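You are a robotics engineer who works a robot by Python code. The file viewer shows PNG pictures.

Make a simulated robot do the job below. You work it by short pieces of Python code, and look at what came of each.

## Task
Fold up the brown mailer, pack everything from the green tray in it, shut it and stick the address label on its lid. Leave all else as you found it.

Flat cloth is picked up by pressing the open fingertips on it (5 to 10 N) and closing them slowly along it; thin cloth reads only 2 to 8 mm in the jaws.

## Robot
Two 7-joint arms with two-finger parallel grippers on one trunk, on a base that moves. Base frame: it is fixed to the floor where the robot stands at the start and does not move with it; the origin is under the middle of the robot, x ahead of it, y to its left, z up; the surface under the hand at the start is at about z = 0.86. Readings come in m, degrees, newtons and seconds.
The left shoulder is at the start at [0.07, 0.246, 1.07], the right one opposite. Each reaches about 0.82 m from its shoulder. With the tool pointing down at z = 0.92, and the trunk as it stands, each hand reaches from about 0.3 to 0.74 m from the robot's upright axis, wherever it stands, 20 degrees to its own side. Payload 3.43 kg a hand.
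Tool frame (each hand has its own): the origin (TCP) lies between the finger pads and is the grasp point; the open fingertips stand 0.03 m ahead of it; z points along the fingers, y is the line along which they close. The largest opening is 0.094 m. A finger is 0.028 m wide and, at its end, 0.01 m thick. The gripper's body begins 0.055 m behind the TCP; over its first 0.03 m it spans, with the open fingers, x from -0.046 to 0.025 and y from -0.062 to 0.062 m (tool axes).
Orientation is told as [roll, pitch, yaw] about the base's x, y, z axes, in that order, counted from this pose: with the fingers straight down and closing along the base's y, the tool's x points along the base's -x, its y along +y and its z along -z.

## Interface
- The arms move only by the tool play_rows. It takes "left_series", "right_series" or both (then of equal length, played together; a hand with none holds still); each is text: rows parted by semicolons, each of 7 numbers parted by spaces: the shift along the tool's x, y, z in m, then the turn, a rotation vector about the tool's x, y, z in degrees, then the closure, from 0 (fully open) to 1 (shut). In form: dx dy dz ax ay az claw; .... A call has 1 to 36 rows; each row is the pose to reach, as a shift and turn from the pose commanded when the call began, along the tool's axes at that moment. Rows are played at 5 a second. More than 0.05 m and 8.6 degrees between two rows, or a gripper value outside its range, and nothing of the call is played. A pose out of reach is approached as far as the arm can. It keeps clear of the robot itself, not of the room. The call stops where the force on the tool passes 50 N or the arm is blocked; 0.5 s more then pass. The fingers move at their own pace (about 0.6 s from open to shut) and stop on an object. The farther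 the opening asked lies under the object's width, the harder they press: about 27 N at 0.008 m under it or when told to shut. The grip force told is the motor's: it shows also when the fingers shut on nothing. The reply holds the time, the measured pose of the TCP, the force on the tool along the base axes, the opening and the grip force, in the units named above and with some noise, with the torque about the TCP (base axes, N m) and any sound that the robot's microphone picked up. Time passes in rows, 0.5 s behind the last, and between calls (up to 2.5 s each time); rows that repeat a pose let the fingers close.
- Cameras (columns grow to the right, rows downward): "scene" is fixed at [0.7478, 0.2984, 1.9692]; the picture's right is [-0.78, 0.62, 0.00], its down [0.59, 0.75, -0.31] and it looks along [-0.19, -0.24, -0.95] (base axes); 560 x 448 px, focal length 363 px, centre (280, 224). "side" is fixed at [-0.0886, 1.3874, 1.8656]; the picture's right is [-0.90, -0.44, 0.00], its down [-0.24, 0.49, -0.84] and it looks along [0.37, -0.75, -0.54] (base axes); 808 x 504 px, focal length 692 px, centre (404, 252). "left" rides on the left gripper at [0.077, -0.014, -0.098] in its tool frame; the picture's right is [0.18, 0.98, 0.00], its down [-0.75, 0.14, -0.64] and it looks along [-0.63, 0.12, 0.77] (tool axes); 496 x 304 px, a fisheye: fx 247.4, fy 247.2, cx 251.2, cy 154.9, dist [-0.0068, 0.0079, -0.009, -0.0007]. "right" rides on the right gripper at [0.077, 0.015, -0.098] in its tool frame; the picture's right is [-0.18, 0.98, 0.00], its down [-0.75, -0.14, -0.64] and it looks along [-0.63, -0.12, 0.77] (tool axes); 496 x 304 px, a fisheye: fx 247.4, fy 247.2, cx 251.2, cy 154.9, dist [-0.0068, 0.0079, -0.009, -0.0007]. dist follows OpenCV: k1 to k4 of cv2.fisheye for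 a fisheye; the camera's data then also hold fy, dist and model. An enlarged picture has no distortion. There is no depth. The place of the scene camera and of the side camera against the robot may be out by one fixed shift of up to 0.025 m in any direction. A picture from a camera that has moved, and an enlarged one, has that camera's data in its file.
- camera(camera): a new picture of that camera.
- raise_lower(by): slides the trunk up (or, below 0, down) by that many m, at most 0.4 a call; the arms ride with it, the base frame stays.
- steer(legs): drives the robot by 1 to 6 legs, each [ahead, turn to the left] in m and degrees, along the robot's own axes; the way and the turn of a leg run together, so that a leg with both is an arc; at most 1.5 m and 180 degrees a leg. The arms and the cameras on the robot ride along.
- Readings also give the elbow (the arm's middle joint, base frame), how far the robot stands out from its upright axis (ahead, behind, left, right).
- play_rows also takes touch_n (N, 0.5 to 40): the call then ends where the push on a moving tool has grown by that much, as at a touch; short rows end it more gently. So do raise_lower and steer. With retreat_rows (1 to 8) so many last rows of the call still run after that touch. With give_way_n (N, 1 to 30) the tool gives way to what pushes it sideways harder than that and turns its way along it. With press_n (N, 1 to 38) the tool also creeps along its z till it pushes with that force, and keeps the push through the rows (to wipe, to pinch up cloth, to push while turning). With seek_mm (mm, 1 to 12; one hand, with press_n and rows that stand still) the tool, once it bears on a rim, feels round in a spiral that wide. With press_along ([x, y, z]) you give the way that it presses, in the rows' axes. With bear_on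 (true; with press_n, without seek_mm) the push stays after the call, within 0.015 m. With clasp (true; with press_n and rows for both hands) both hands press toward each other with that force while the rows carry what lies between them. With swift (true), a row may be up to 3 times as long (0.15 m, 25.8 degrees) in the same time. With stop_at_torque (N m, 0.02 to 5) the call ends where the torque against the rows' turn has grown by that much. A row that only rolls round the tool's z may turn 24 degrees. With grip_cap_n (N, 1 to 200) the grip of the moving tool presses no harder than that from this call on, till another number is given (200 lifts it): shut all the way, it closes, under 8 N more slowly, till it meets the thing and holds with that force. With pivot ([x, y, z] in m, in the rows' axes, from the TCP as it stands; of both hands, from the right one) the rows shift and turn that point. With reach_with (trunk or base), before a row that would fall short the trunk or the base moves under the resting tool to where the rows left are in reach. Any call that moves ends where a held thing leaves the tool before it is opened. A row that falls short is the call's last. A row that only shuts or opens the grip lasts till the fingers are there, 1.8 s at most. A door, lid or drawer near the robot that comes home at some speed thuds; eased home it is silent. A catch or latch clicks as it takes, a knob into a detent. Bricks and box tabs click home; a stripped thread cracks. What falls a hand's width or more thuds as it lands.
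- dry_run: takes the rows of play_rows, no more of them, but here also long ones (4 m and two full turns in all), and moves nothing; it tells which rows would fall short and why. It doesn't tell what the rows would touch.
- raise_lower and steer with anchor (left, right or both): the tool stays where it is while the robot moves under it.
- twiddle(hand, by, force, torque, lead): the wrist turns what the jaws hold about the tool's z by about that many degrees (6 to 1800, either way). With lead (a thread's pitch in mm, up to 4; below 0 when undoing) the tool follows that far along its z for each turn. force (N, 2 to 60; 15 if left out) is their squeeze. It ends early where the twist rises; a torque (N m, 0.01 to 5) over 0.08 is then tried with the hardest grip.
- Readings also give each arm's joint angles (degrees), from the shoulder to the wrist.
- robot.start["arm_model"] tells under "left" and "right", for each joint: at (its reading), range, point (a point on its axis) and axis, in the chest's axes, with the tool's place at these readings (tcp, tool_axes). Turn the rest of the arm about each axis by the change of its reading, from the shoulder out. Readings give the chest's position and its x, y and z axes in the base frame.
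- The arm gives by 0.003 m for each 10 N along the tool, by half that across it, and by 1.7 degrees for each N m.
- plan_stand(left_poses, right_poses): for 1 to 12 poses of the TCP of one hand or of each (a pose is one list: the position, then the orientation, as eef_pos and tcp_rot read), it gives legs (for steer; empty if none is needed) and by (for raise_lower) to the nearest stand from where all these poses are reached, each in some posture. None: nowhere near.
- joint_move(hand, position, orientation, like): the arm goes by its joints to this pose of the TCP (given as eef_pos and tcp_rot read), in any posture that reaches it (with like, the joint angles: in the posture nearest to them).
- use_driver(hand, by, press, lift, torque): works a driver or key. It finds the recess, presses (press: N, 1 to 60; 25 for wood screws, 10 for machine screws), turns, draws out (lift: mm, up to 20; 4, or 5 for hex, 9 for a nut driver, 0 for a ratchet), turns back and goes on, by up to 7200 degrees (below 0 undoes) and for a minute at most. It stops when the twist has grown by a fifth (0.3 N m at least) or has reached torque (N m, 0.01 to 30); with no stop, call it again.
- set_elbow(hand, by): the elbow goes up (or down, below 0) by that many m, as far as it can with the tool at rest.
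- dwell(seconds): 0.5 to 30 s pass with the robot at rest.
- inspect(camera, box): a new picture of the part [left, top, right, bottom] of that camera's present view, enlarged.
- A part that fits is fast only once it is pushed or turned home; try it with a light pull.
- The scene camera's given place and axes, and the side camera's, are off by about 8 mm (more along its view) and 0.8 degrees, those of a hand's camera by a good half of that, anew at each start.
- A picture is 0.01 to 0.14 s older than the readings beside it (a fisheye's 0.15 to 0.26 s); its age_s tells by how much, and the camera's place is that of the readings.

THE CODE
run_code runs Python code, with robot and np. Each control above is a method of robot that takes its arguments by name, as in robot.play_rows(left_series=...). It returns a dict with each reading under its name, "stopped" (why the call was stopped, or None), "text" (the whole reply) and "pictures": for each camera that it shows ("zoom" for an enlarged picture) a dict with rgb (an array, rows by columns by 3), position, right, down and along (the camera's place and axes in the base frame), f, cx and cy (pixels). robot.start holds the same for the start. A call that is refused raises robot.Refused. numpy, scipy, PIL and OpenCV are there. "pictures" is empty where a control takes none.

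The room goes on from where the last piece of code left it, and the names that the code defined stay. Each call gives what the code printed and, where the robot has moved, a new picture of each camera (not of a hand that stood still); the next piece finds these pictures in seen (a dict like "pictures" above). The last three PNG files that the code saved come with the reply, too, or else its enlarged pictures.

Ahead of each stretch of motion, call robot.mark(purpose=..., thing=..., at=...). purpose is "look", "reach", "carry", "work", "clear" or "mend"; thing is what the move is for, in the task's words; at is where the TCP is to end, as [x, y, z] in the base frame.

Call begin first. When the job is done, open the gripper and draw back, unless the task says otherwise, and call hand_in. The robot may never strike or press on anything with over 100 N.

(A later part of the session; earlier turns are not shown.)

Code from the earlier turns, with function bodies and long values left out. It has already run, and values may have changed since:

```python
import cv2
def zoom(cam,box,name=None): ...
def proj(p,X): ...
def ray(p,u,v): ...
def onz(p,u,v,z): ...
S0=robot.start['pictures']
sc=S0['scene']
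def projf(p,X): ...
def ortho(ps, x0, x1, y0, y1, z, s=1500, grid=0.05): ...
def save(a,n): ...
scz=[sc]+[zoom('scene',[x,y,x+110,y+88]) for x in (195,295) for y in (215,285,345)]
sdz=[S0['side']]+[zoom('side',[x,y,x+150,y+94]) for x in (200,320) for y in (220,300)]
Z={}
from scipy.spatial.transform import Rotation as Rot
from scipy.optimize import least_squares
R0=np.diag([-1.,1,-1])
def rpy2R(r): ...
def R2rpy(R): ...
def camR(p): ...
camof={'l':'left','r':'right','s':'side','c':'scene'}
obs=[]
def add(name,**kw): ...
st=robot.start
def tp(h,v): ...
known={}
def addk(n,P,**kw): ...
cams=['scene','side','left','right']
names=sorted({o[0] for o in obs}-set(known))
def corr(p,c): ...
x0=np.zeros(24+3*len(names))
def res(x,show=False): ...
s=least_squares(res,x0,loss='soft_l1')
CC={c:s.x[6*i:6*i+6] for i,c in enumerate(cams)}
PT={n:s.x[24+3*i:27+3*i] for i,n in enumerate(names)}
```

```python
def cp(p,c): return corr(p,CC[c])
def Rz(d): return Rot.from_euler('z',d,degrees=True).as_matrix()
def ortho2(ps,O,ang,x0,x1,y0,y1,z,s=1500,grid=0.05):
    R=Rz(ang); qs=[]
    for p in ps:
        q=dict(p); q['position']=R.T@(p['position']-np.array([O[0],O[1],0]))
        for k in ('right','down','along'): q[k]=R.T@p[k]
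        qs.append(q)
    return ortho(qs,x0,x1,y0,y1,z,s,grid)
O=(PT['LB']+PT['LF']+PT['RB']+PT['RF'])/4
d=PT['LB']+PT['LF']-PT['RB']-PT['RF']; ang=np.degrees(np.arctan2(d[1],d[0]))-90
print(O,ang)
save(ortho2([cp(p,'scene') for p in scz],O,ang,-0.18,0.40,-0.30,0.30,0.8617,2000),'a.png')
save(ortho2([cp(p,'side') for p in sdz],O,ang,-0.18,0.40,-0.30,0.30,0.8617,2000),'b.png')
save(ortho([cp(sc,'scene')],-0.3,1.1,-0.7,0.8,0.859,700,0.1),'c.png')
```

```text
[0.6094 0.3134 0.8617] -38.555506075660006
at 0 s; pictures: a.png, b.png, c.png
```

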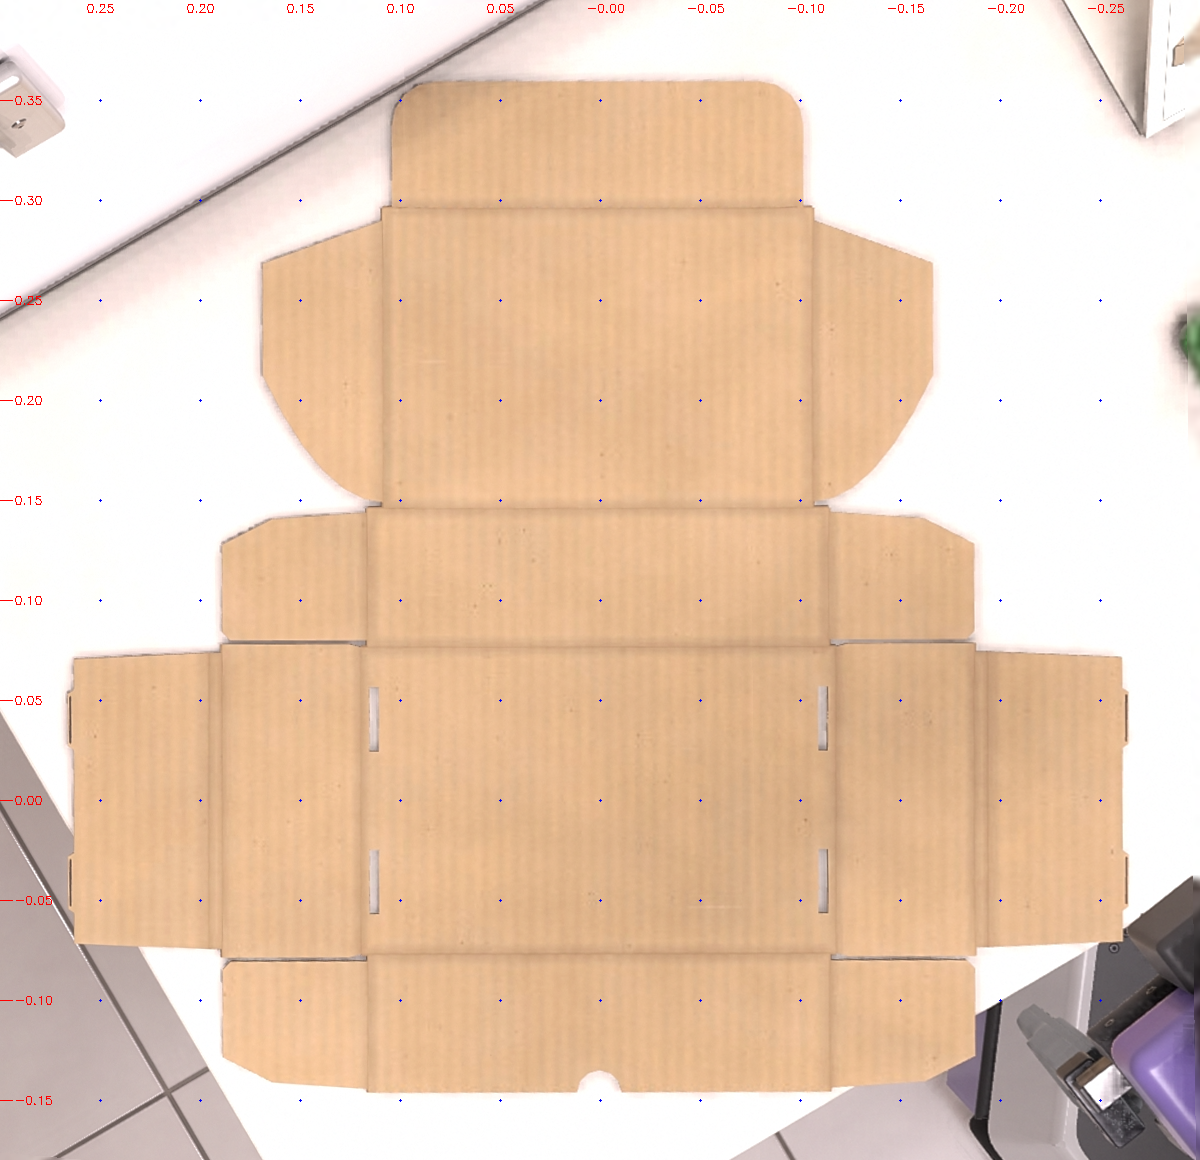

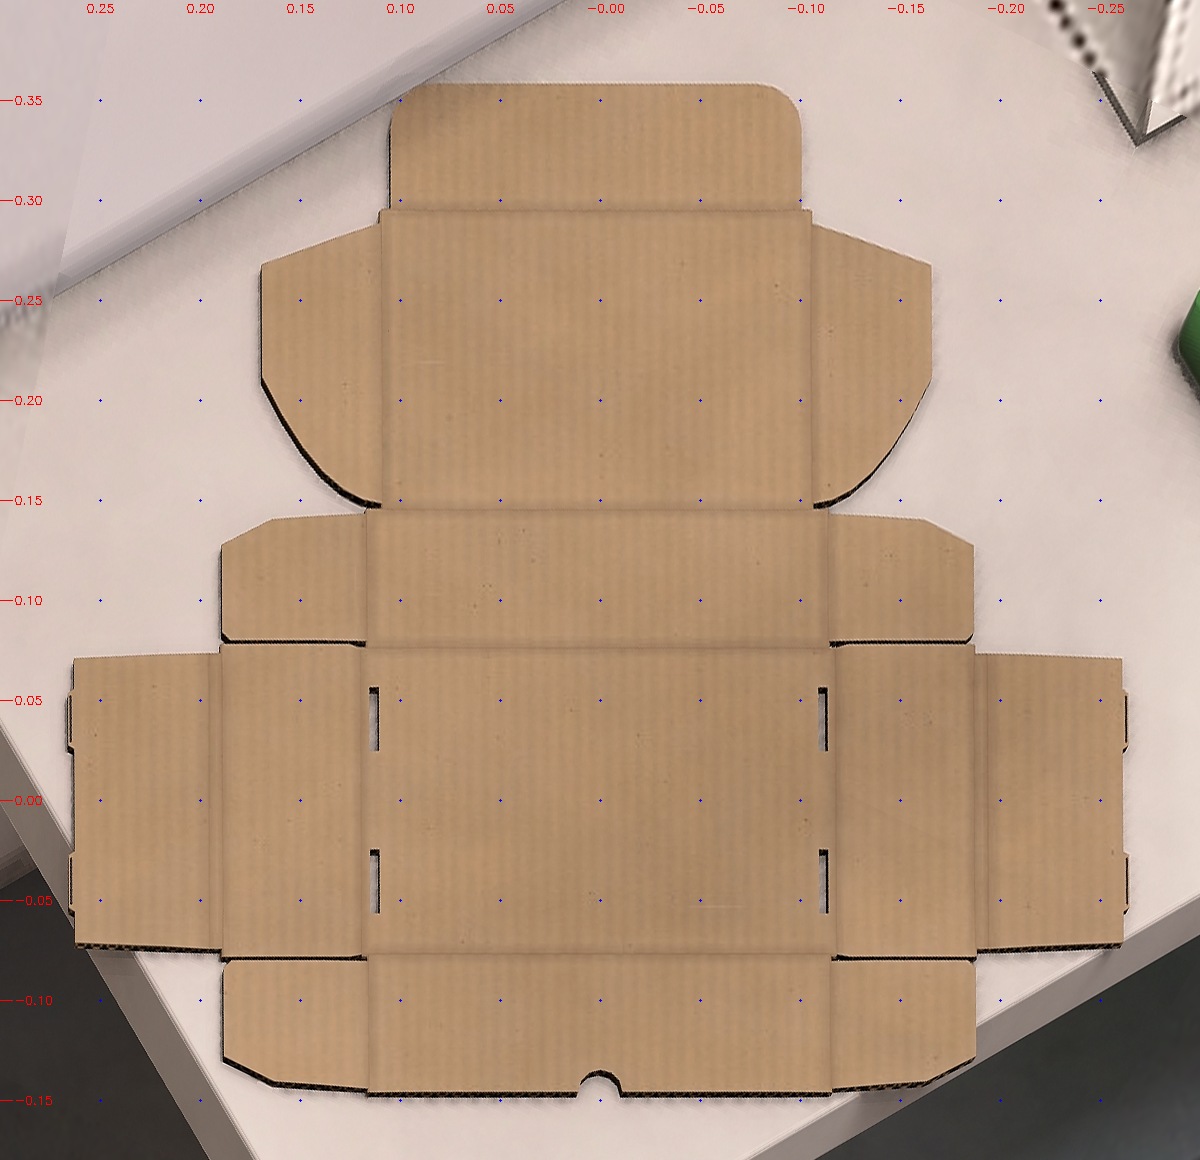

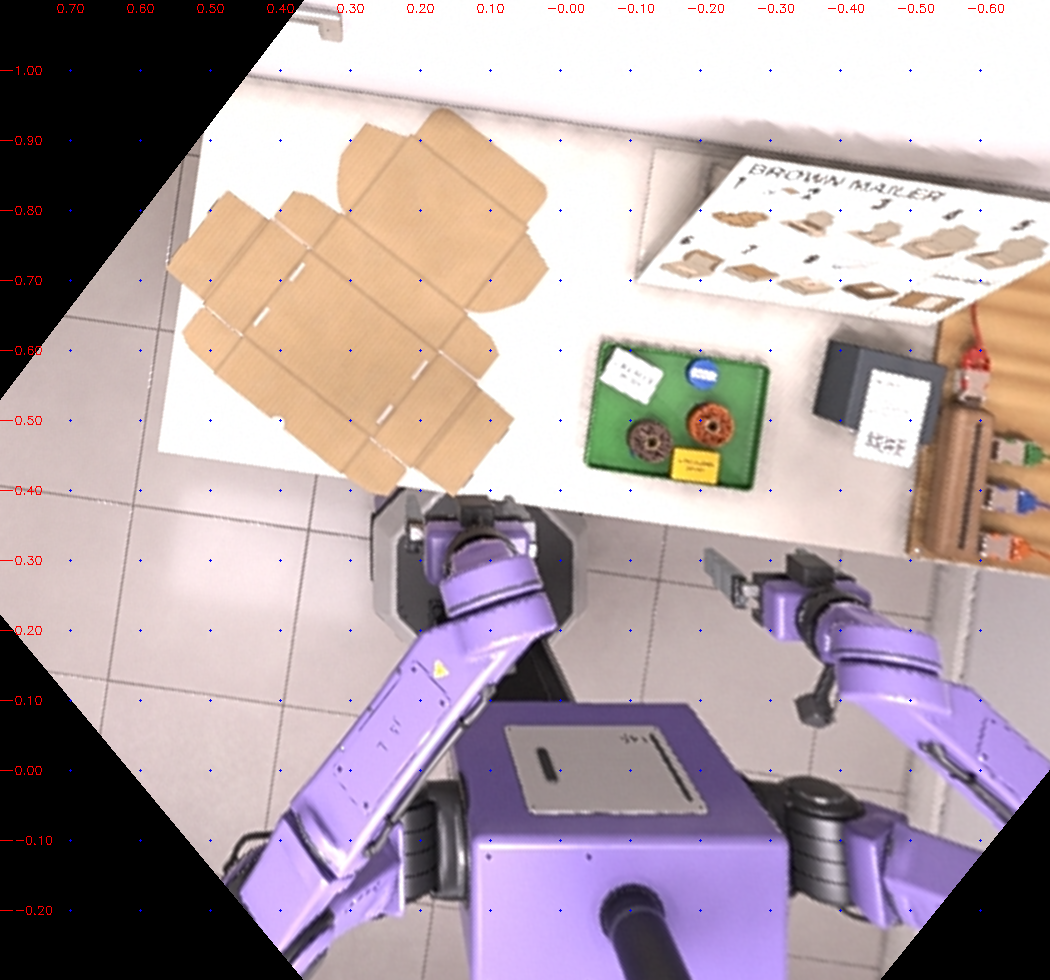

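```python
save(ortho([cp(sc,'scene')],-0.45,0.6,-0.5,0.6,0.12,700,0.1),'a.png')
p=zoom('side',[398,170,448,225],'b.png')
p=zoom('left',[300,95,380,175],'c.png')
def tri(*obs):
    A=np.zeros((3,3));b=np.zeros(3)
    for p,u,v in obs:
        d=ray(p,u+.5,v+.5);M=np.eye(3)-np.outer(d,d);A+=M;b+=M@p['position']
    X=np.linalg.solve(A,b)
    return X
for uv in [(75,238),(78,212),(133,222),(25,192)]:
    print(uv,onz(cp(Z['r2'],'right'),*uv,0.03),onz(cp(Z['r2'],'right'),*uv,0.15))
print(tri((cp(Z['c2'],'scene'),385,72),(dict(position=S0['right']['position']+[0,0,0],right=np.array([1.,0,0]),down=np.array([0,1.,0]),along=np.array([0,0,1.]),f=1,cx=.5,cy=.5),0,0)))
```

```text
(75, 238) [ 0.2396 -0.0761  0.03  ] [ 0.2471 -0.0846  0.15  ]
(78, 212) [ 0.1702 -0.0555  0.03  ] [ 0.185  -0.0661  0.15  ]
(133, 222) [0.235  0.1545 0.03  ] [0.243 0.122 0.15 ]
(25, 192) [ 0.0859 -0.2419  0.03  ] [ 0.1094 -0.2332  0.15  ]
[ 0.3085 -0.1513  1.2152]
at 0 s; pictures: a.png, b.png, c.png
```

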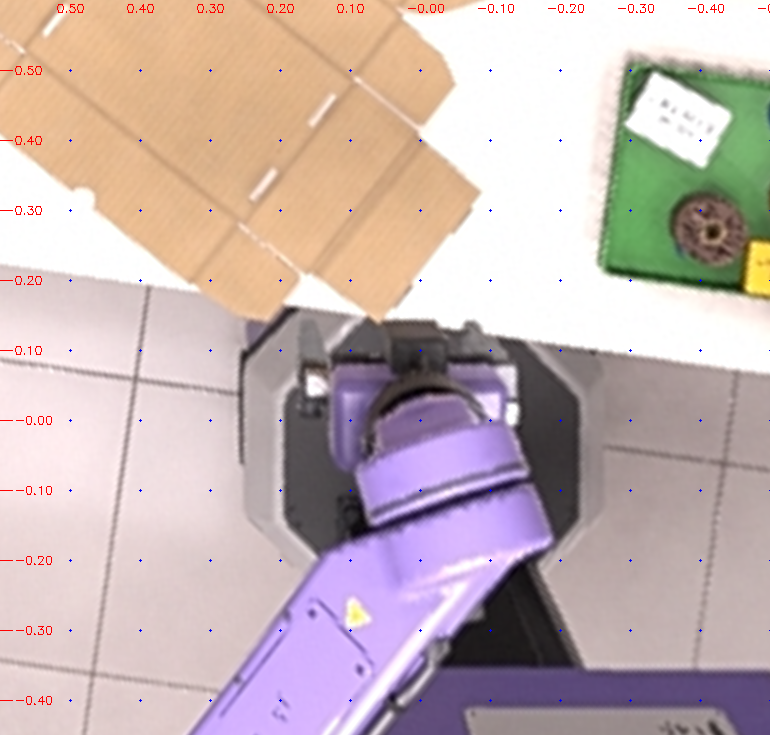

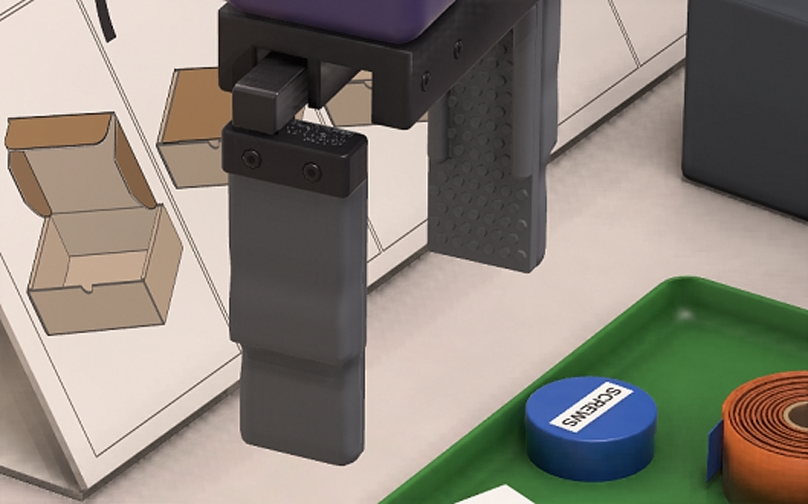

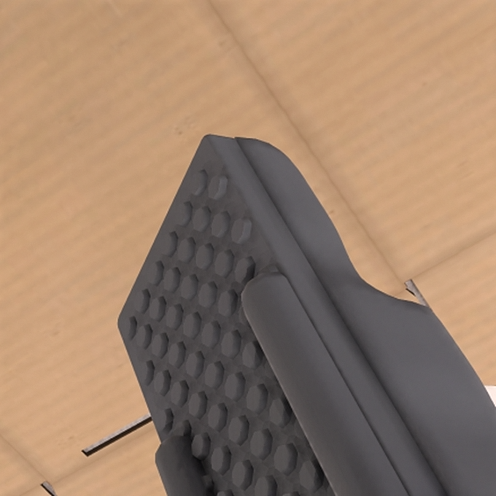

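```python
AM=robot.start['arm_model']
def rotm(ax,t):
    K=np.array([[0,-ax[2],ax[1]],[ax[2],0,-ax[0]],[-ax[1],ax[0],0]])
    return np.eye(3)+np.sin(t)*K+(1-np.cos(t))*K@K
AMn={h:dict(at=np.array(m['at']),rg=np.array(m['range']),pt=np.array(m['point']),ax=np.array(m['axis'])/np.linalg.norm(m['axis'],axis=1)[:,None],tcp=np.array(m['tcp']),R=Rot.from_matrix(np.array(m['tool_axes']).T).as_matrix()) for h,m in AM.items()}
def fk(h,q):
    m=AMn[h];R=np.eye(3);t=np.zeros(3);pts=[];axs=[]
    for i in range(7):
        pts.append(R@m['pt'][i]+t);axs.append(R@m['ax'][i])
        Ri=rotm(m['ax'][i],np.radians(q[i]-m['at'][i]))
        t=t+R@(m['pt'][i]-Ri@m['pt'][i]);R=R@Ri
    return R@m['tcp']+t,R@m['R'],np.array(pts),np.array(axs)
def ik(h,P,R,stand,q0,n=60):
    Rs=Rz(stand[2]);c=np.array([stand[0],stand[1],stand[3]])
    P=Rs.T@(P-c);R=Rs.T@R;q=np.array(q0,float);m=AMn[h]
    for _ in range(n):
        p,r,pts,axs=fk(h,q)
        e=np.r_[P-p,0.25*Rot.from_matrix(R@r.T).as_rotvec()]
        if np.linalg.norm(e)<2e-4:break
        J=np.r_[np.cross(axs,p-pts).T,0.25*axs.T]
        for _2 in range(2):
            dq=np.degrees(J.T@np.linalg.solve(J@J.T+4e-4*np.eye(6),e))
            bad=((q<=m['rg'][:,0]+.01)&(dq<0))|((q>=m['rg'][:,1]-.01)&(dq>0))
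            if not bad.any():break
            J[:,bad]=0
        dq*=min(1,12/np.abs(dq).max()); q=np.clip(q+dq,m['rg'][:,0],m['rg'][:,1])
    return q,np.linalg.norm(e)
def Rx(d): return Rot.from_euler('x',d,degrees=True).as_matrix()
def Ry(d): return Rot.from_euler('y',d,degrees=True).as_matrix()
ZT=0.8587
BOX=dict(O=np.array([O[0],O[1],ZT]),ang=ang)
def B(p): return BOX['O']+Rz(BOX['ang'])@np.array(p,float)
def Bi(P): return Rz(BOX['ang']).T@(np.array(P,float)-BOX['O'])
def BR(yaw=0,fa=0,fb=0):
    # fa: fingers lean so the tips point toward +a ; fb: tips point toward +b
    return Rz(BOX['ang'])@Ry(-fa)@Rx(fb)@Rz(yaw)@R0
def tipP(p,R,off=(0,0,.03)): return B(p)-R@np.array(off,float)
keys=[('left','hold',(-.02,0,0),BR(0,40),(0,0,.03)),
('right','lid0',(.281,-.135,0),BR(90,-3),(0,-.047,.03)),
('right','lid60',(.18,-.135,.17),BR(90,0,25),(0,-.047,.03)),
('right','lid125',(-.02,-.135,.14),BR(90,0,25),(0,-.047,.03)),
('left','front',(-.146,.06,0),BR(-90,3),(0,-.047,.03)),
('right','holdc',(0,-.05,0),BR(0,0,15),(0,0,.03)),
('left','sideL',(0,.265,0),BR(0),(0,.047,.03)),
('right','sideR',(0,-.265,0),BR(0),(0,-.047,.03)),
('left','holdc',(0,.0,0),BR(0,0,-15),(0,0,.03))]
for stand in [(0.11,0.25,-8,1.07),(0.115,0.30,-8,1.07),(0.12,0.35,-15,1.07),(0.125,0.38,-25,1.07),(0.13,0.45,-30,1.07)]:
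    print(stand)
    for h,n,p,R,off in keys:
        q,e=ik(h,tipP(p,R,off),R,stand,AMn[h]['at'])
        print('  ',h,n,q.round(0),round(e,4))
    for n,P in (('tray',(.57,-.2,.89)),('label',(.47,-.45,.96))):
        q,e=ik('right',np.array(P),R0,stand,AMn['right']['at']); print('  ',n,q.round(0),round(e,4))
```

```text
(0.11, 0.25, -8, 1.07)
   left hold [ 138.   55.   31.  138. -116.  -40.   77.] 0.0001
   right lid0 [107.  13.  59.  58. -30. -94.   5.] 0.0001
   right lid60 [131.  35.  65.  97. -35. -74.  15.] 0.0
   right lid125 [144.  25.  68. 124. -42. -57.  42.] 0.0
   left front [121.  63.  58. 123. -54. -92. -38.] 0.0001
   right holdc [137.  -7.  44.  96. -22. -42. 102.] 0.0
   left sideL [119.  40.  45.  75. -36. -86.  16.] 0.0001
   right sideR [148.   8.  40. 121. -24. -51. 106.] 0.0
   left holdc [123.  36.  48. 100. -28. -75.  32.] 0.0001
   tray [135.  56.  31.  94. -42. -84.  39.] 0.0
   label [ 150.   73.   25.   65.  -38. -110.   11.] 0.0001
(0.115, 0.3, -8, 1.07)
   left hold [ 136.   40.   36.  136. -119.  -40.   94.] 0.0
   right lid0 [108.  19.  57.  61. -31. -93.   1.] 0.0001
   right lid60 [132.  42.  63.  99. -34. -76.  11.] 0.0
   right lid125 [145.  36.  65. 130. -42. -60.  39.] 0.0
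   left front [119.  54.  61. 122. -54. -89. -32.] 0.0
   right holdc [138.   1.  42. 104. -27. -40. 100.] 0.0
   left sideL [118.  35.  46.  76. -35. -85.  21.] 0.0
   right sideR [150.  16.  35. 126. -30. -52. 104.] 0.0001
   left holdc [121.  28.  51.  96. -27. -72.  35.] 0.0001
   tray [135.  59.  30.  89. -42. -87.  32.] 0.0001
   label [ 137.   67.   28.   47.  -31. -108.   -3.] 0.0001
(0.12, 0.35, -15, 1.07)
   left hold [ 139.   36.   35.  138. -121.  -44.  108.] 0.0
   right lid0 [104.  11.  60.  48. -29. -98.  -6.] 0.0001
   right lid60 [128.  38.  67.  92. -31. -79.   3.] 0.0
   right lid125 [142.  39.  67. 128. -40. -62.  29.] 0.0001
   left front [122.  56.  58. 126. -54. -88. -23.] 0.0
   right holdc [135.   3.  44. 102. -27. -42.  94.] 0.0001
   left sideL [124.  40.  42.  85. -37. -83.  28.] 0.0
   right sideR [147.  18.  35. 123. -32. -55.  97.] 0.0001
   left holdc [124.  30.  48. 100. -29. -69.  41.] 0.0001
   tray [123.  49.  38.  74. -36. -87.  22.] 0.0
   label [ 111.   47.   26.   18.   -6. -107.  -18.] 0.0192
(0.125, 0.38, -25, 1.07)
   left hold [ 145.   41.   28.  144. -121.  -51.  116.] 0.0003
   right lid0 [  94.  -13.   64.   11.  -26. -109.  -18.] 0.0083
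   right lid60 [121.  26.  72.  80. -27. -83.  -5.] 0.0001
   right lid125 [135.  33.  71. 122. -38. -63.  19.] 0.0
   left front [130.  66.  51. 133. -56. -91. -15.] 0.0
   right holdc [131.  -3.  48.  94. -24. -47.  87.] 0.0001
   left sideL [134.  54.  33.  96. -42. -83.  36.] 0.0
   right sideR [141.  13.  40. 114. -29. -58.  90.] 0.0001
   left holdc [130.  40.  42. 109. -33. -66.  47.] 0.0001
   tray [110.  31.  47.  53. -29. -92.  13.] 0.0001
   label [ 101.   34.   38.    7.   -9. -106.  -21.] 0.0599
(0.13, 0.45, -30, 1.07)
   left hold [ 145.   26.   31.  139. -117.  -49.  130.] 0.0
   right lid0 [  93.  -14.   60.    6.  -23. -108.  -27.] 0.0334
   right lid60 [117.  23.  74.  69. -23. -89. -13.] 0.0001
   right lid125 [131.  39.  71. 119. -35. -68.   8.] 0.0
   left front [128.  58.  53. 131. -55. -87.  -8.] 0.0
   right holdc [128.   2.  48.  92. -25. -51.  80.] 0.0001
   left sideL [135.  51.  32.  98. -42. -81.  43.] 0.0
   right sideR [137.  18.  39. 109. -31. -63.  82.] 0.0
   left holdc [129.  35.  42. 105. -31. -63.  51.] 0.0002
   tray [  92.   10.   50.    4.  -16. -107.   -3.] 0.0143
   label [ 97.  30.  41.   3. -13. -98. -28.] 0.1182
at 0 s; pictures: none, as the robot has not moved
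```

```python
from scipy.spatial.transform import Slerp
LAST=dict(robot.start); CMD={}
def meas(h,r=None):
    r=r or LAST
    return np.array(r[h+'_eef_pos'],float),rpy2R(r[h+'_tcp_rot'])
def sync(h,claw=None):
    P,R=meas(h); CMD[h]=(P,R,CMD[h][2] if claw is None else claw)
for h in ('left','right'): sync(h,0.0)
def upd(r):
    LAST.update({k:v for k,v in r.items()}); return r
def rep(r=None,hs=('left','right')):
    r=r or LAST
    print('t',r['time'],'stopped',r['stopped'])
    for h in hs:
        P,R=meas(h,r); F=Rz(BOX['ang']).T@np.array(r[h+'_ft_force'])
        print(' ',h,'tcp',P,'tip(box)',Bi(P+R@[0,0,.03]),'F(box)',F.round(1),'gap',r[h+'_finger_gap'],'grip',r[h+'_grasp_force'],'q',np.round(r[h+'_joint angles']).astype(int))
    import re
    for l in r['text'].split('\n'):
        if not re.match(r'(time|left_|right_|trunk|robot x|stands|chest)',l) and l.strip(): print('  >',l)
def cl(gap): return float(np.clip(1-gap/0.094,0,1))
def dense(start,wps,smooth=0.02,v=0.04,w=7.5):
    # wps: (P,R,claw[,v]); returns poses at one row each
    pts=[start]+[x[:3] for x in wps]; T=[0]
    for i,x in enumerate(wps):
        a,b=pts[i],pts[i+1]; vv=x[3] if len(x)>3 else v
        T.append(T[-1]+max(np.linalg.norm(b[0]-a[0])/vv,np.degrees(Rot.from_matrix(a[1].T@b[1]).magnitude())/w,abs(b[2]-a[2])/0.34,1e-3))
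    T=np.array(T); n=max(1,int(np.ceil(T[-1]-1e-6)))
    return pts,T,n
def sample(pts,T,n,smooth=0.0):
    ts=np.linspace(0,T[-1],n+1)[1:]; P=np.array([p[0] for p in pts]); C=np.array([p[2] for p in pts])
    sl=Slerp(T,Rot.from_matrix(np.array([p[1] for p in pts]))); out=[]
    for t in ts:
        s=min(smooth,t,T[-1]-t); tt=np.clip(t+np.linspace(-s,s,7),0,T[-1])
        out.append((np.array([np.interp(tt,T,P[:,k]).mean() for k in range(3)]),sl(tt).mean().as_matrix(),float(np.interp(t,T,C))))
    return out
def path(h,wps,smooth=1.0,v=0.04,w=7.5,n=None):
    pts,T,m=dense(CMD[h],wps,v=v,w=w); return sample(pts,T,max(m,n or 0),smooth)
def rows(ref,poses):
    P0,Q0=ref[:2]
    return '; '.join(' '.join('%.5f'%x for x in [*(Q0.T@(P-P0)),*Rot.from_matrix(Q0.T@R).as_rotvec(degrees=True),np.clip(c,0,1)]) for P,R,c in poses)
def pad(ps):
    n=max(len(p) for p in ps.values())
    return {h:p+[p[-1]]*(n-len(p)) for h,p in ps.items()},n
def dry(**ps):
    ps,n=pad(ps); idx=sorted(set(np.linspace(0,n-1,min(n,36)).round().astype(int)))
    r=robot.dry_run(**{h+'_series':rows(CMD[h],[p[i] for i in idx]) for h,p in ps.items()}); print('dry n',n,r['text'][:900]); return r
def play(left=None,right=None,quiet=False,**kw):
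    ps,n=pad({h:p for h,p in (('left',left),('right',right)) if p})
    k=int(np.ceil(n/36)); cuts=np.linspace(0,n,k+1).round().astype(int)
    for i in range(k):
        seg={h:p[cuts[i]:cuts[i+1]] for h,p in ps.items()}
        r=upd(robot.play_rows(**{h+'_series':rows(CMD[h],p) for h,p in seg.items()},**kw))
        for h,p in seg.items():
            CMD[h]=p[-1]
            if r['stopped'] or 'press_n' in kw or 'give_way_n' in kw or np.linalg.norm(meas(h)[0]-p[-1][0])>0.008: sync(h)
        if r['stopped']: break
    if not quiet: rep(r,tuple(ps))
    return r
def W(p,R,claw,off=(0,0,.03),v=None):
    x=(tipP(p,R,off),R,claw); return x if v is None else x+(v,)
robot.mark(purpose='reach',thing='brown mailer',at=[0.60,0.375,1.143])
r=upd(robot.steer(legs=[[0,68],[0.302,0],[0,-78]]))
for h in CMD: sync(h)
print(r['text'])
```

```text
time: 8.5
left_eef_pos: [0.6016, 0.3662, 1.1423]
left_tcp_rot: [0.0, 0.0, -10.4]
left_ft_force: [-0.7, 0.5, 0.0]
left_wrist_torque: [-0.01, 0.02, 0.0]
left_finger_gap: 0.0942
left_grasp_force: 0.0
left_joint angles: [159.0, 27.6, 41.2, 91.4, 0.8, -109.0, 71.5]
left_elbow: [0.3628, 0.5997, 1.3061]
right_eef_pos: [0.4642, 0.0403, 1.0974]
right_tcp_rot: [0.0, 0.0, -10.4]
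right_ft_force: [0.3, 0.0, 0.8]
right_wrist_torque: [-0.01, -0.01, 0.01]
right_finger_gap: 0.0938
right_grasp_force: 0.3
right_joint angles: [167.0, 36.1, 41.2, 113.6, -5.2, -99.6, 77.3]
right_elbow: [0.182, -0.1445, 1.3034]
trunk travel left (down, up): [-0.65, 0.19]
robot x, y, heading: [0.1156, 0.277, -10.5]
stands out: [0.521, 0.272, 0.443, 0.478]
chest position: [0.1117, 0.2767, 1.0705]
chest axes: [[0.9833, -0.1818, -0.0001], [0.1818, 0.9833, -0.0002], [0.0001, 0.0002, 1.0]]
at 8 s; pictures: scene, right, left, side
```

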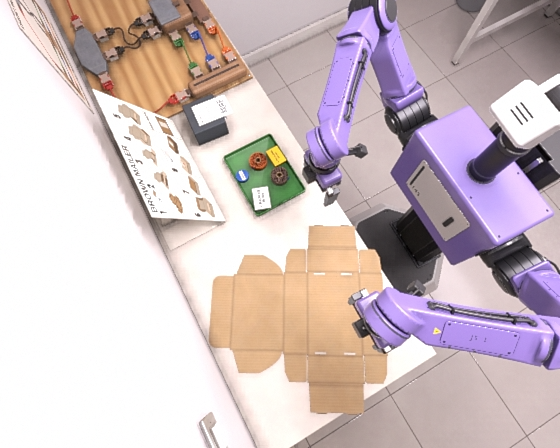

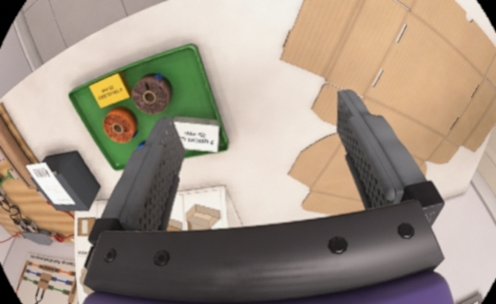

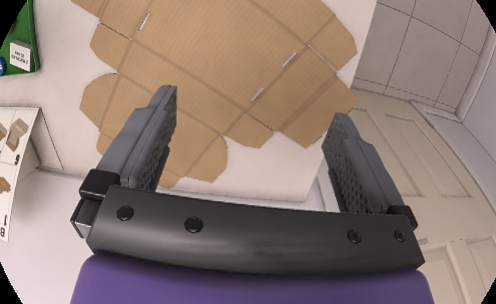

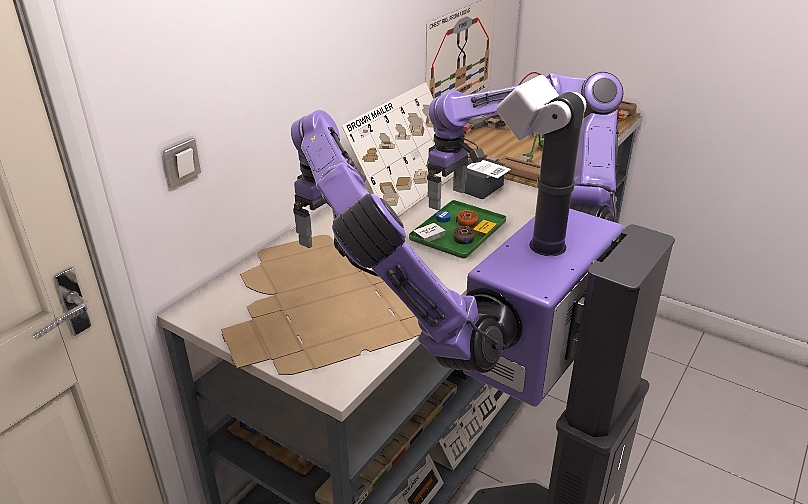

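```python
TH=0.003
def Tm(R=np.eye(3),t=(0,0,0)):
    M=np.eye(4);M[:3,:3]=R;M[:3,3]=t;return M
def hinge(p,ax,deg):
    R=rotm(np.array(ax,float),np.radians(deg));p=np.array([p[0],p[1],TH/2]);return Tm(R,p-R@p)
def panels(A):
    g=lambda k:A.get(k,0.)
    out={}
    def put(n,M,pts): out[n]=(M,np.array([(M@[a,b,TH,1])[:3] for a,b in pts]))
    put('base',np.eye(4),[(-.077,-.118),(-.077,.118),(.077,.118),(.077,-.118)])
    F=hinge((-.077,0),(0,1,0),g('F'));K=hinge((.077,0),(0,-1,0),g('K'));Ld=K@hinge((.146,0),(0,-1,0),g('lid'))
    put('F',F,[(-.077,-.116),(-.146,-.116),(-.146,.116),(-.077,.116)])
    put('K',K,[(.077,-.115),(.146,-.115),(.146,.115),(.077,.115)])
    put('lid',Ld,[(.146,-.108),(.296,-.108),(.296,.108),(.146,.108)])
    put('T',Ld@hinge((.296,0),(0,-1,0),g('T')),[(.296,-.103),(.345,-.103),(.359,-.088),(.359,.088),(.345,.103),(.296,.103)])
    for s,n in ((1,'L'),(-1,'R')):
        m=lambda pts:[(a,s*b) for a,b in pts]
        put('eF'+n,F@hinge((0,s*.116),(s,0,0),g('eF'+n)),m([(-.080,.116),(-.080,.188),(-.128,.188),(-.141,.163),(-.144,.116)]))
        put('eK'+n,K@hinge((0,s*.115),(s,0,0),g('eK'+n)),m([(.080,.115),(.080,.188),(.128,.188),(.141,.163),(.144,.115)]))
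        put('d'+n,Ld@hinge((0,s*.108),(s,0,0),g('d'+n)),m([(.149,.108),(.156,.128),(.178,.149),(.212,.168),(.269,.168),(.290,.108)]))
        S=hinge((0,s*.118),(s,0,0),g('S'+n));P=S@hinge((0,s*.189),(s,0,0),g('P'+n));I=P@hinge((0,s*.195),(s,0,0),g('I'+n))
        put('S'+n,S,m([(-.078,.118),(-.078,.189),(.078,.189),(.078,.118)]))
        put('I'+n,I,m([(-.074,.195),(-.071,.262),(.071,.262),(.074,.195)]))
    return out
def overlay(p,cam,A,scale=1):
    q=cp(p,cam);im=cv2.resize(p['rgb'],None,fx=scale,fy=scale,interpolation=cv2.INTER_CUBIC)
    for n,(M,pts) in panels(A).items():
        Pw=np.array([B(x) for x in pts])
        for i in range(len(Pw)):
            seg=np.linspace(Pw[i],Pw[(i+1)%len(Pw)],8)
            if ((seg-q['position'])@q['along']).min()<0.01: continue
            uv=(projf(q,seg)*scale-.5)
            cv2.polylines(im,[np.int32(np.clip(uv,-3e3,3e3)*16)],False,(0,60,255),1,cv2.LINE_AA,4)
    return im
save(overlay(seen['left'],'left',{},2.5),'a.png'); save(overlay(seen['right'],'right',{},2.5),'b.png')
RLh=BR(0,40); RR0=BR(90-19,0)@Rx(0)
print(RR0[:,1],Rz(BOX['ang']).T@RR0)
```

```text
[-0.5365  0.8439  0.    ] [[-0.3256 -0.9455  0.    ]
 [-0.9455  0.3256  0.    ]
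 [ 0.      0.     -1.    ]]
at 8 s; pictures: a.png, b.png
```

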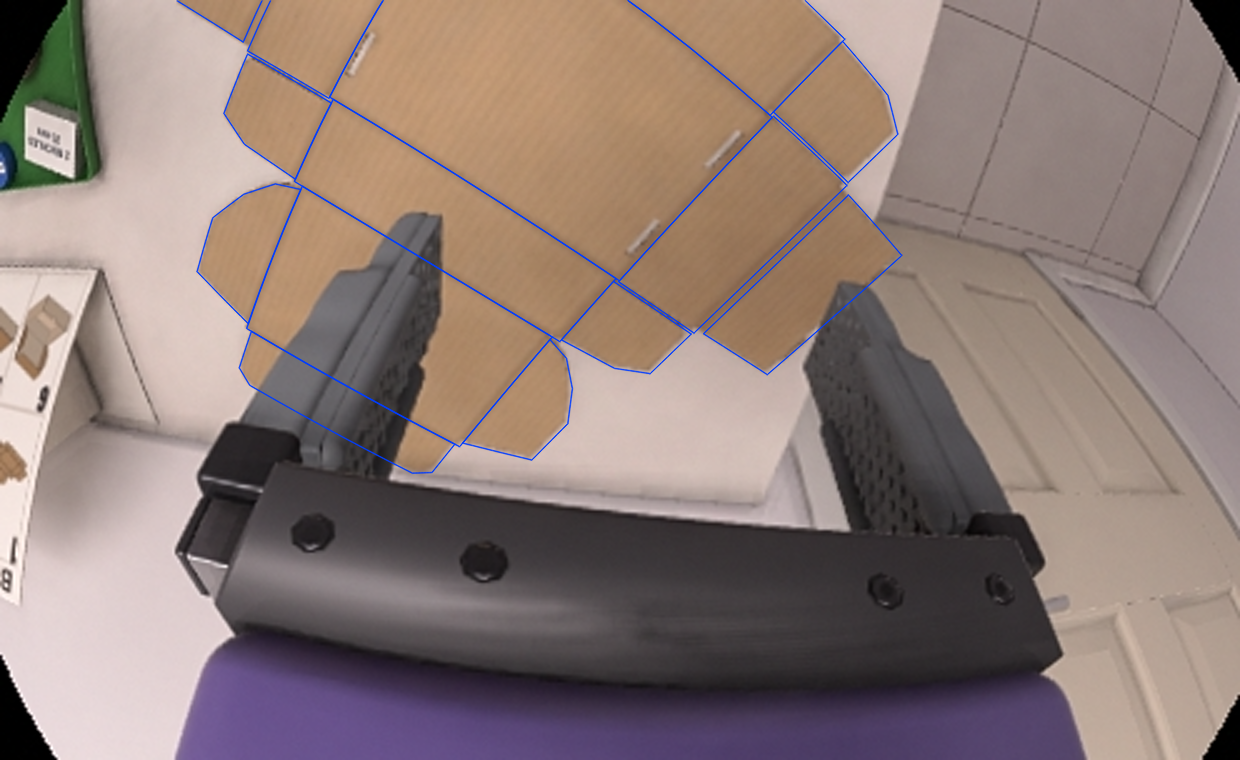

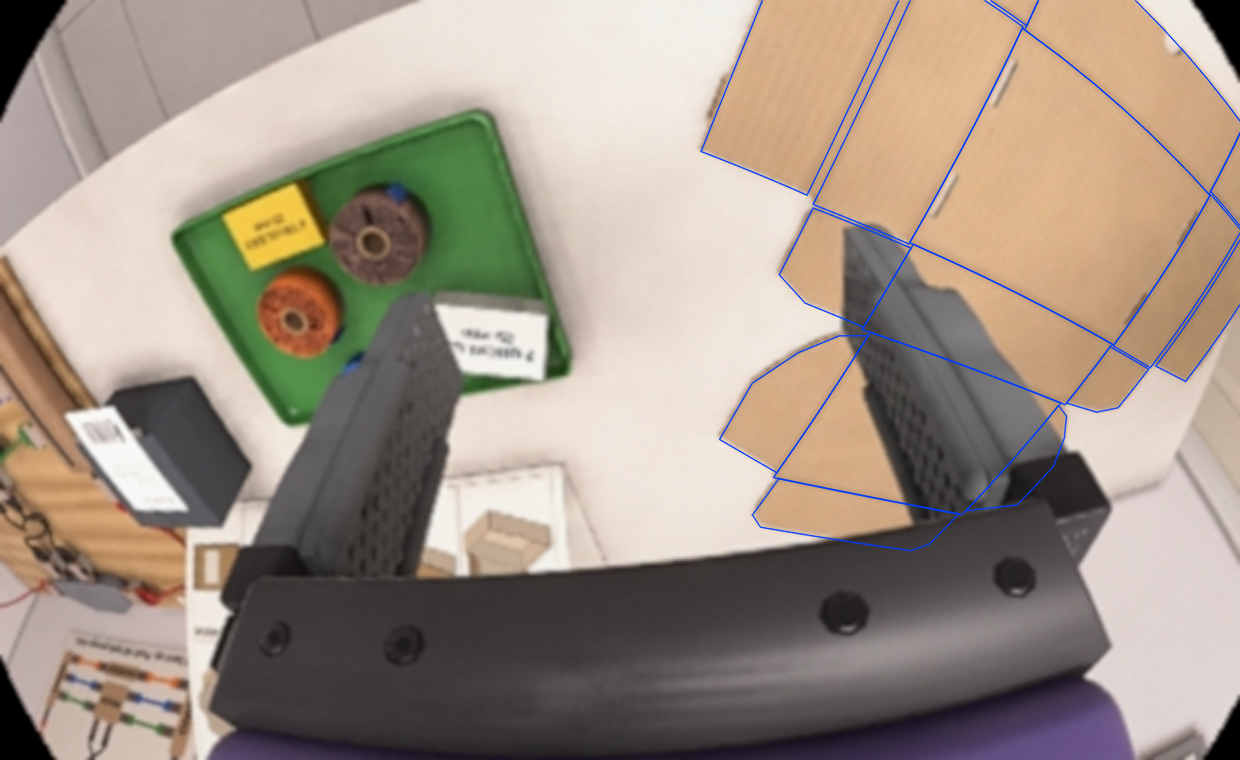

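```python
RLh=BR(0,38); offL=(.014,0,.03)
RR0=BR(71)@Rx(-4); offR=(0,-.047,.03)
nE=np.array([0.9455,-0.3256,0]); cE=np.array([0.2788,-0.14,0])
pl=path('left',[W((-.012,0,.06),RLh,0,offL),W((-.012,0,.012),RLh,0,offL,v=.025)],n=14)
pr=path('right',[W(cE+nE*.008+[0,0,.06],RR0,0,offR),W(cE+nE*.008+[0,0,.009],RR0,0,offR,v=.025)],n=14)
print(len(pl),len(pr))
r=dry(left=pl,right=pr)
```

```text
14 14
dry n 14 every row is in reach
at 8 s; pictures: scene, side
```

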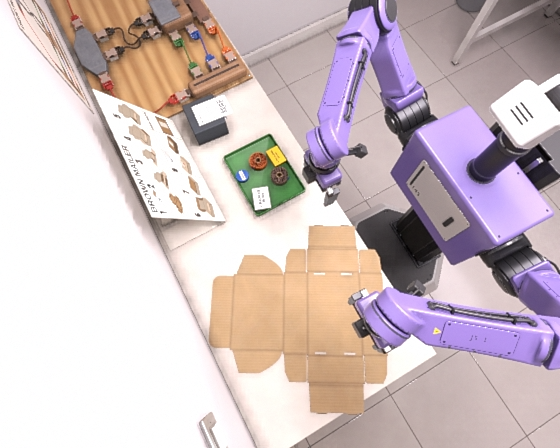

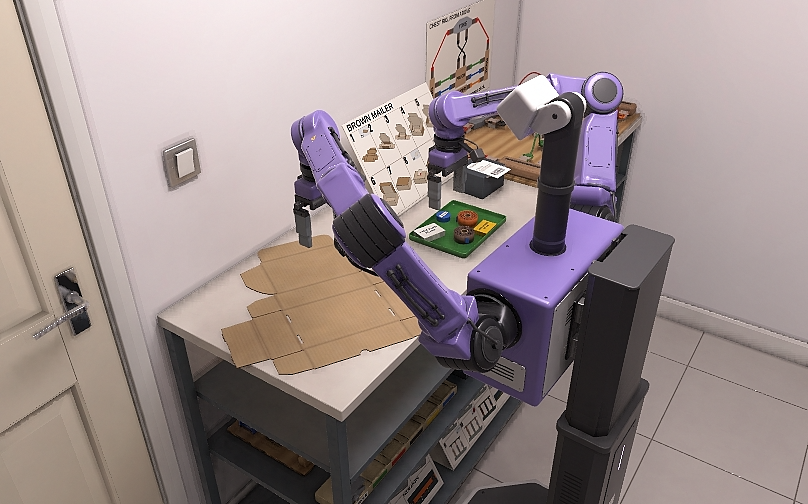

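```python
def rel(h,d,n=1,R=None,claw=None):
    P,Q,c=CMD[h]; d=Rz(BOX['ang'])@np.array(d,float)
    return [(P+d*(i+1)/n,Q if R is None else R,c if claw is None else claw) for i in range(n)]
def along(h,d): return list(CMD[h][1].T@Rz(BOX['ang'])@np.array(d,float))
robot.mark(purpose='reach',thing='brown mailer',at=list(pr[-1][0]))
r=play(left=pl,right=pr)
robot.mark(purpose='work',thing='brown mailer (hold its base down)',at=list(pl[-1][0]-[0,0,.009]))
r=play(left=rel('left',(0,0,-.004),4),press_n=12,press_along=along('left',(0,0,-1)),bear_on=True)
print(Bi(meas('left')[0]+meas('left')[1]@offL),Bi(meas('right')[0]+meas('right')[1]@offR))
print(r['text'])
```

```text
t 11.8 stopped None
  left tcp [0.5938 0.326  0.9031] tip(box) [-0.0015  0.0001  0.0208] F(box) [0.6 0.4 0.1] gap 0.0942 grip 0.0 q [ 141   47   34  135 -106  -41   79]
  right tcp [0.7208 0.0631 0.9003] tip(box) [ 0.241  -0.1256  0.0117] F(box) [-0.1  0.   0.4] gap 0.0938 grip 0.1 q [106   9  57  49 -24 -96  17]
  > left joints allow a turn about the tool's z of: [310.0, -100.0]
  > right joints allow a turn about the tool's z of: [170.0, -210.0]
t 13.0 stopped None
  left tcp [0.5947 0.3269 0.8953] tip(box) [-0.0011  0.0013  0.0132] F(box) [-0.4  2.2 16.9] gap 0.0942 grip 0.1 q [ 139   48   34  135 -110  -41   82]
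  > left joints allow a turn about the tool's z of: [310.0, -100.0]
[-0.012   0.0013  0.0044] [ 0.2854 -0.1441  0.0072]
time: 13.0
left_eef_pos: [0.5947, 0.3269, 0.8953]
left_tcp_rot: [-0.1, -38.8, -38.7]
left_ft_force: [1.1, 2.0, 16.9]
left_still pressing with: 12
left_wrist_torque: [-0.09, -0.1, 0.01]
left_finger_gap: 0.0942
left_grasp_force: 0.1
left_joint angles: [138.8, 47.9, 34.2, 134.8, -110.2, -40.7, 81.5]
left_elbow: [0.4126, 0.6778, 1.2106]
right_eef_pos: [0.7189, 0.0606, 0.8993]
right_tcp_rot: [4.2, 0.0, 32.4]
right_ft_force: [0.4, 0.4, 0.2]
right_wrist_torque: [-0.02, 0.0, 0.01]
right_finger_gap: 0.0938
right_grasp_force: 0.0
right_joint angles: [106.4, 9.1, 56.6, 49.4, -24.2, -95.5, 17.4]
right_elbow: [0.4096, -0.0513, 1.1389]
left joints allow a turn about the tool's z of: [310.0, -100.0]
trunk travel left (down, up): [-0.65, 0.19]
robot x, y, heading: [0.1156, 0.277, -10.4]
stands out: [0.705, 0.272, 0.526, 0.348]
chest position: [0.1107, 0.2771, 1.0717]
chest axes: [[0.9835, -0.1809, 0.0014], [0.1809, 0.9835, 0.0001], [-0.0013, 0.0001, 1.0]]
at 13 s; pictures: scene, right, left, side
```

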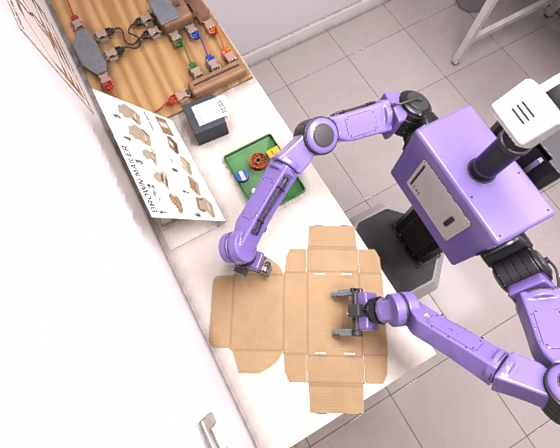

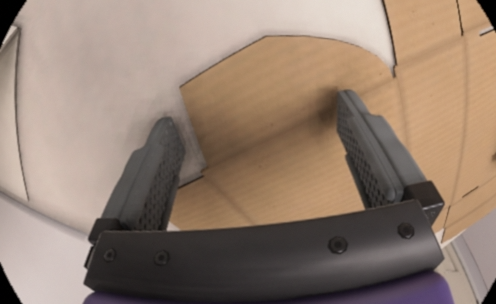

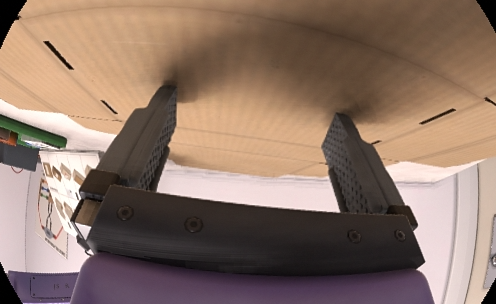

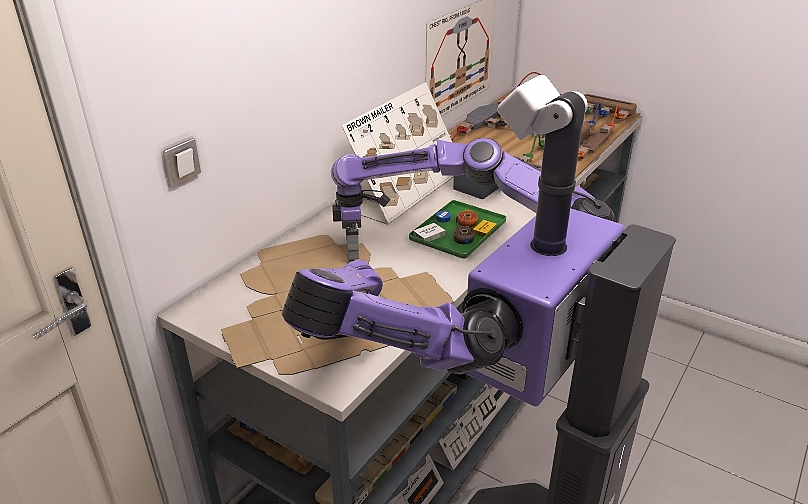

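```python
def pt(h,off):
    P,R=meas(h); return Bi(P+R@np.array(off,float))
robot.mark(purpose='reach',thing='brown mailer (edge of the lid flap)',at=list(CMD['right'][0]-[0,0,.007]))
r=play(right=rel('right',(0,0,-.012),6),touch_n=2)
print(pt('right',offR),pt('left',offL),r['left_ft_force'])
p=zoom('right',[130,70,240,190]); save(overlay(p,'right',{},2),'a.png')
```

```text
t 14.6 stopped stopped in row 5 (right hand): the force on the tool changed by as much as was asked; the commanded pose now lies on the row's line, as far along as the tool got
  right tcp [0.7195 0.0619 0.8936] tip(box) [ 0.2408 -0.1273  0.005 ] F(box) [-0.7  0.4  1.5] gap 0.0937 grip 0.2 q [105  10  58  50 -26 -96  18]
  > right joints allow a turn about the tool's z of: [170.0, -200.0]
  > stopped in row 5 (right hand): the force on the tool changed by as much as was asked; the commanded pose now lies on the row's line, as far along as the tool got
[ 0.2852 -0.1426  0.0016] [-0.0119  0.0013  0.0045] [0.9, 1.8, 12.2]
at 15 s; pictures: scene, right, side, a.png
```

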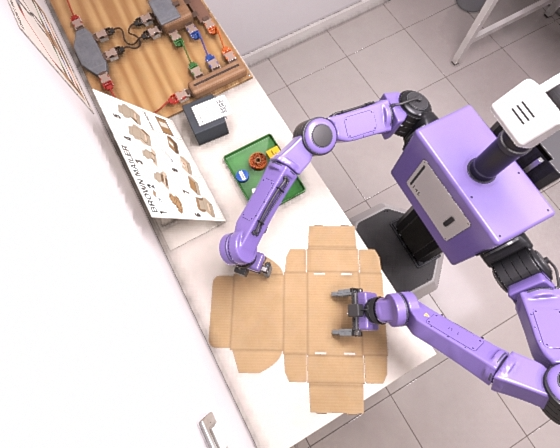

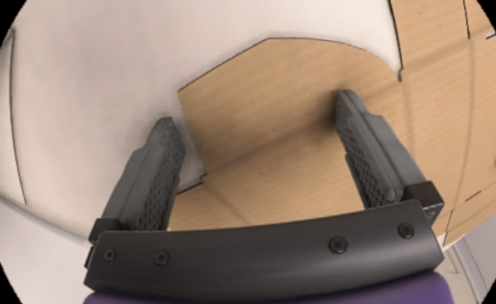

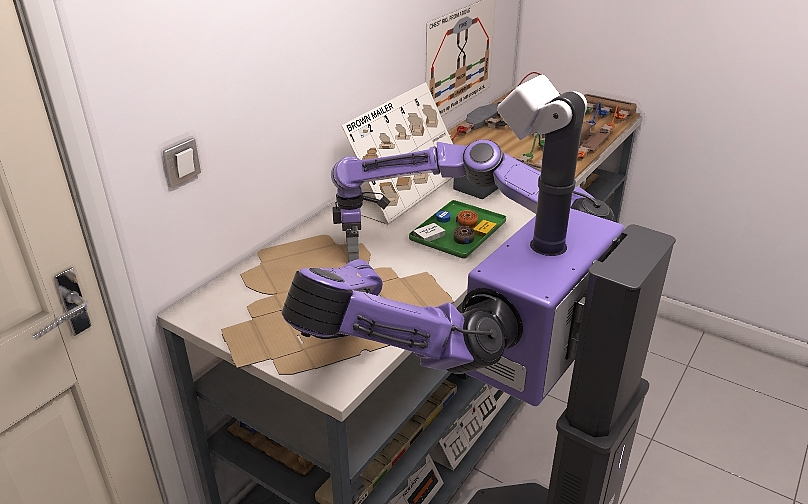

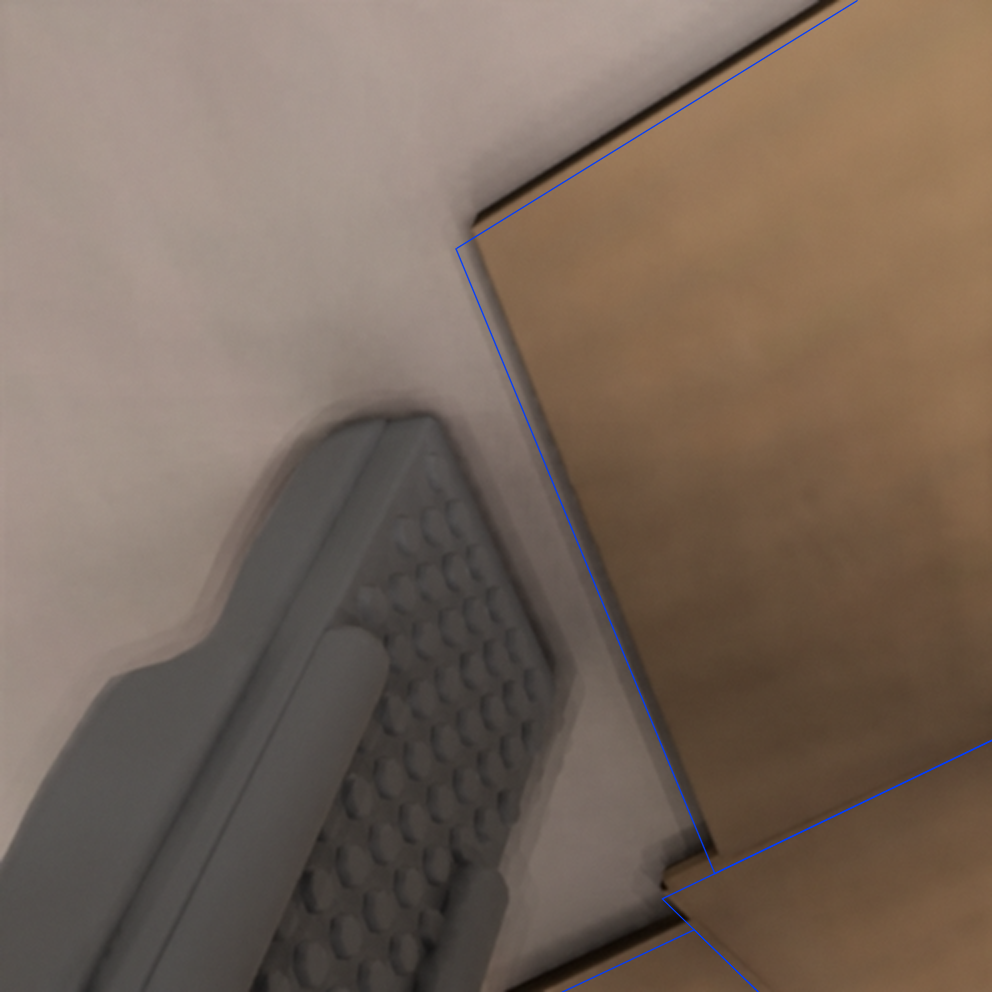

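```python
ZT=0.860; BOX['O'][2]=ZT
robot.mark(purpose='work',thing='brown mailer (raise back wall and lid)',at=list(B((.235,-.125,.07))))
ps=rel('right',(0,0,.0006),1); P,Q,c=ps[0]
ps+=[(P-Rz(BOX['ang'])@nE*0.002*(i+1),Q,c) for i in range(6)]
r=play(right=ps,touch_n=3)
print(pt('right',offR))
if r['stopped']:
    P,Q,c=CMD['right']; rr=0.202
    ps=[(P+Rz(BOX['ang'])@np.array([rr*(np.cos(t)-1),0,rr*np.sin(t)]),Q,c) for t in np.radians([0,0,.3,1,2,3.5,5.5,8,10.5,12])]
    r=play(right=ps,press_n=4,press_along=along('right',-nE))
    print(pt('right',offR))
    p=zoom('side',[230,190,450,330]); save(p['rgb'],'a.png')
```

```text
t 16.7 stopped stopped in row 7 (right hand): the force on the tool changed by as much as was asked; the commanded pose now lies on the row's line, as far along as the tool got
  right tcp [0.7151 0.069  0.8949] tip(box) [ 0.2331 -0.1246  0.005 ] F(box) [-1.7  0.5  0.9] gap 0.0942 grip 0.1 q [106  10  58  52 -27 -94  19]
  > right joints allow a turn about the tool's z of: [170.0, -210.0]
  > stopped in row 7 (right hand): the force on the tool changed by as much as was asked; the commanded pose now lies on the row's line, as far along as the tool got
[ 0.2774 -0.1399  0.0019]
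t 19.2 stopped None
  right tcp [0.7111 0.0724 0.9354] tip(box) [ 0.2278 -0.1243  0.0455] F(box) [-0.8 -0.5 -0.2] gap 0.0942 grip 0.1 q [110  10  58  53 -22 -99  21]
  > right joints allow a turn about the tool's z of: [170.0, -210.0]
[ 0.2722 -0.1395  0.0423]
at 19 s; pictures: scene, right, side, a.png
```

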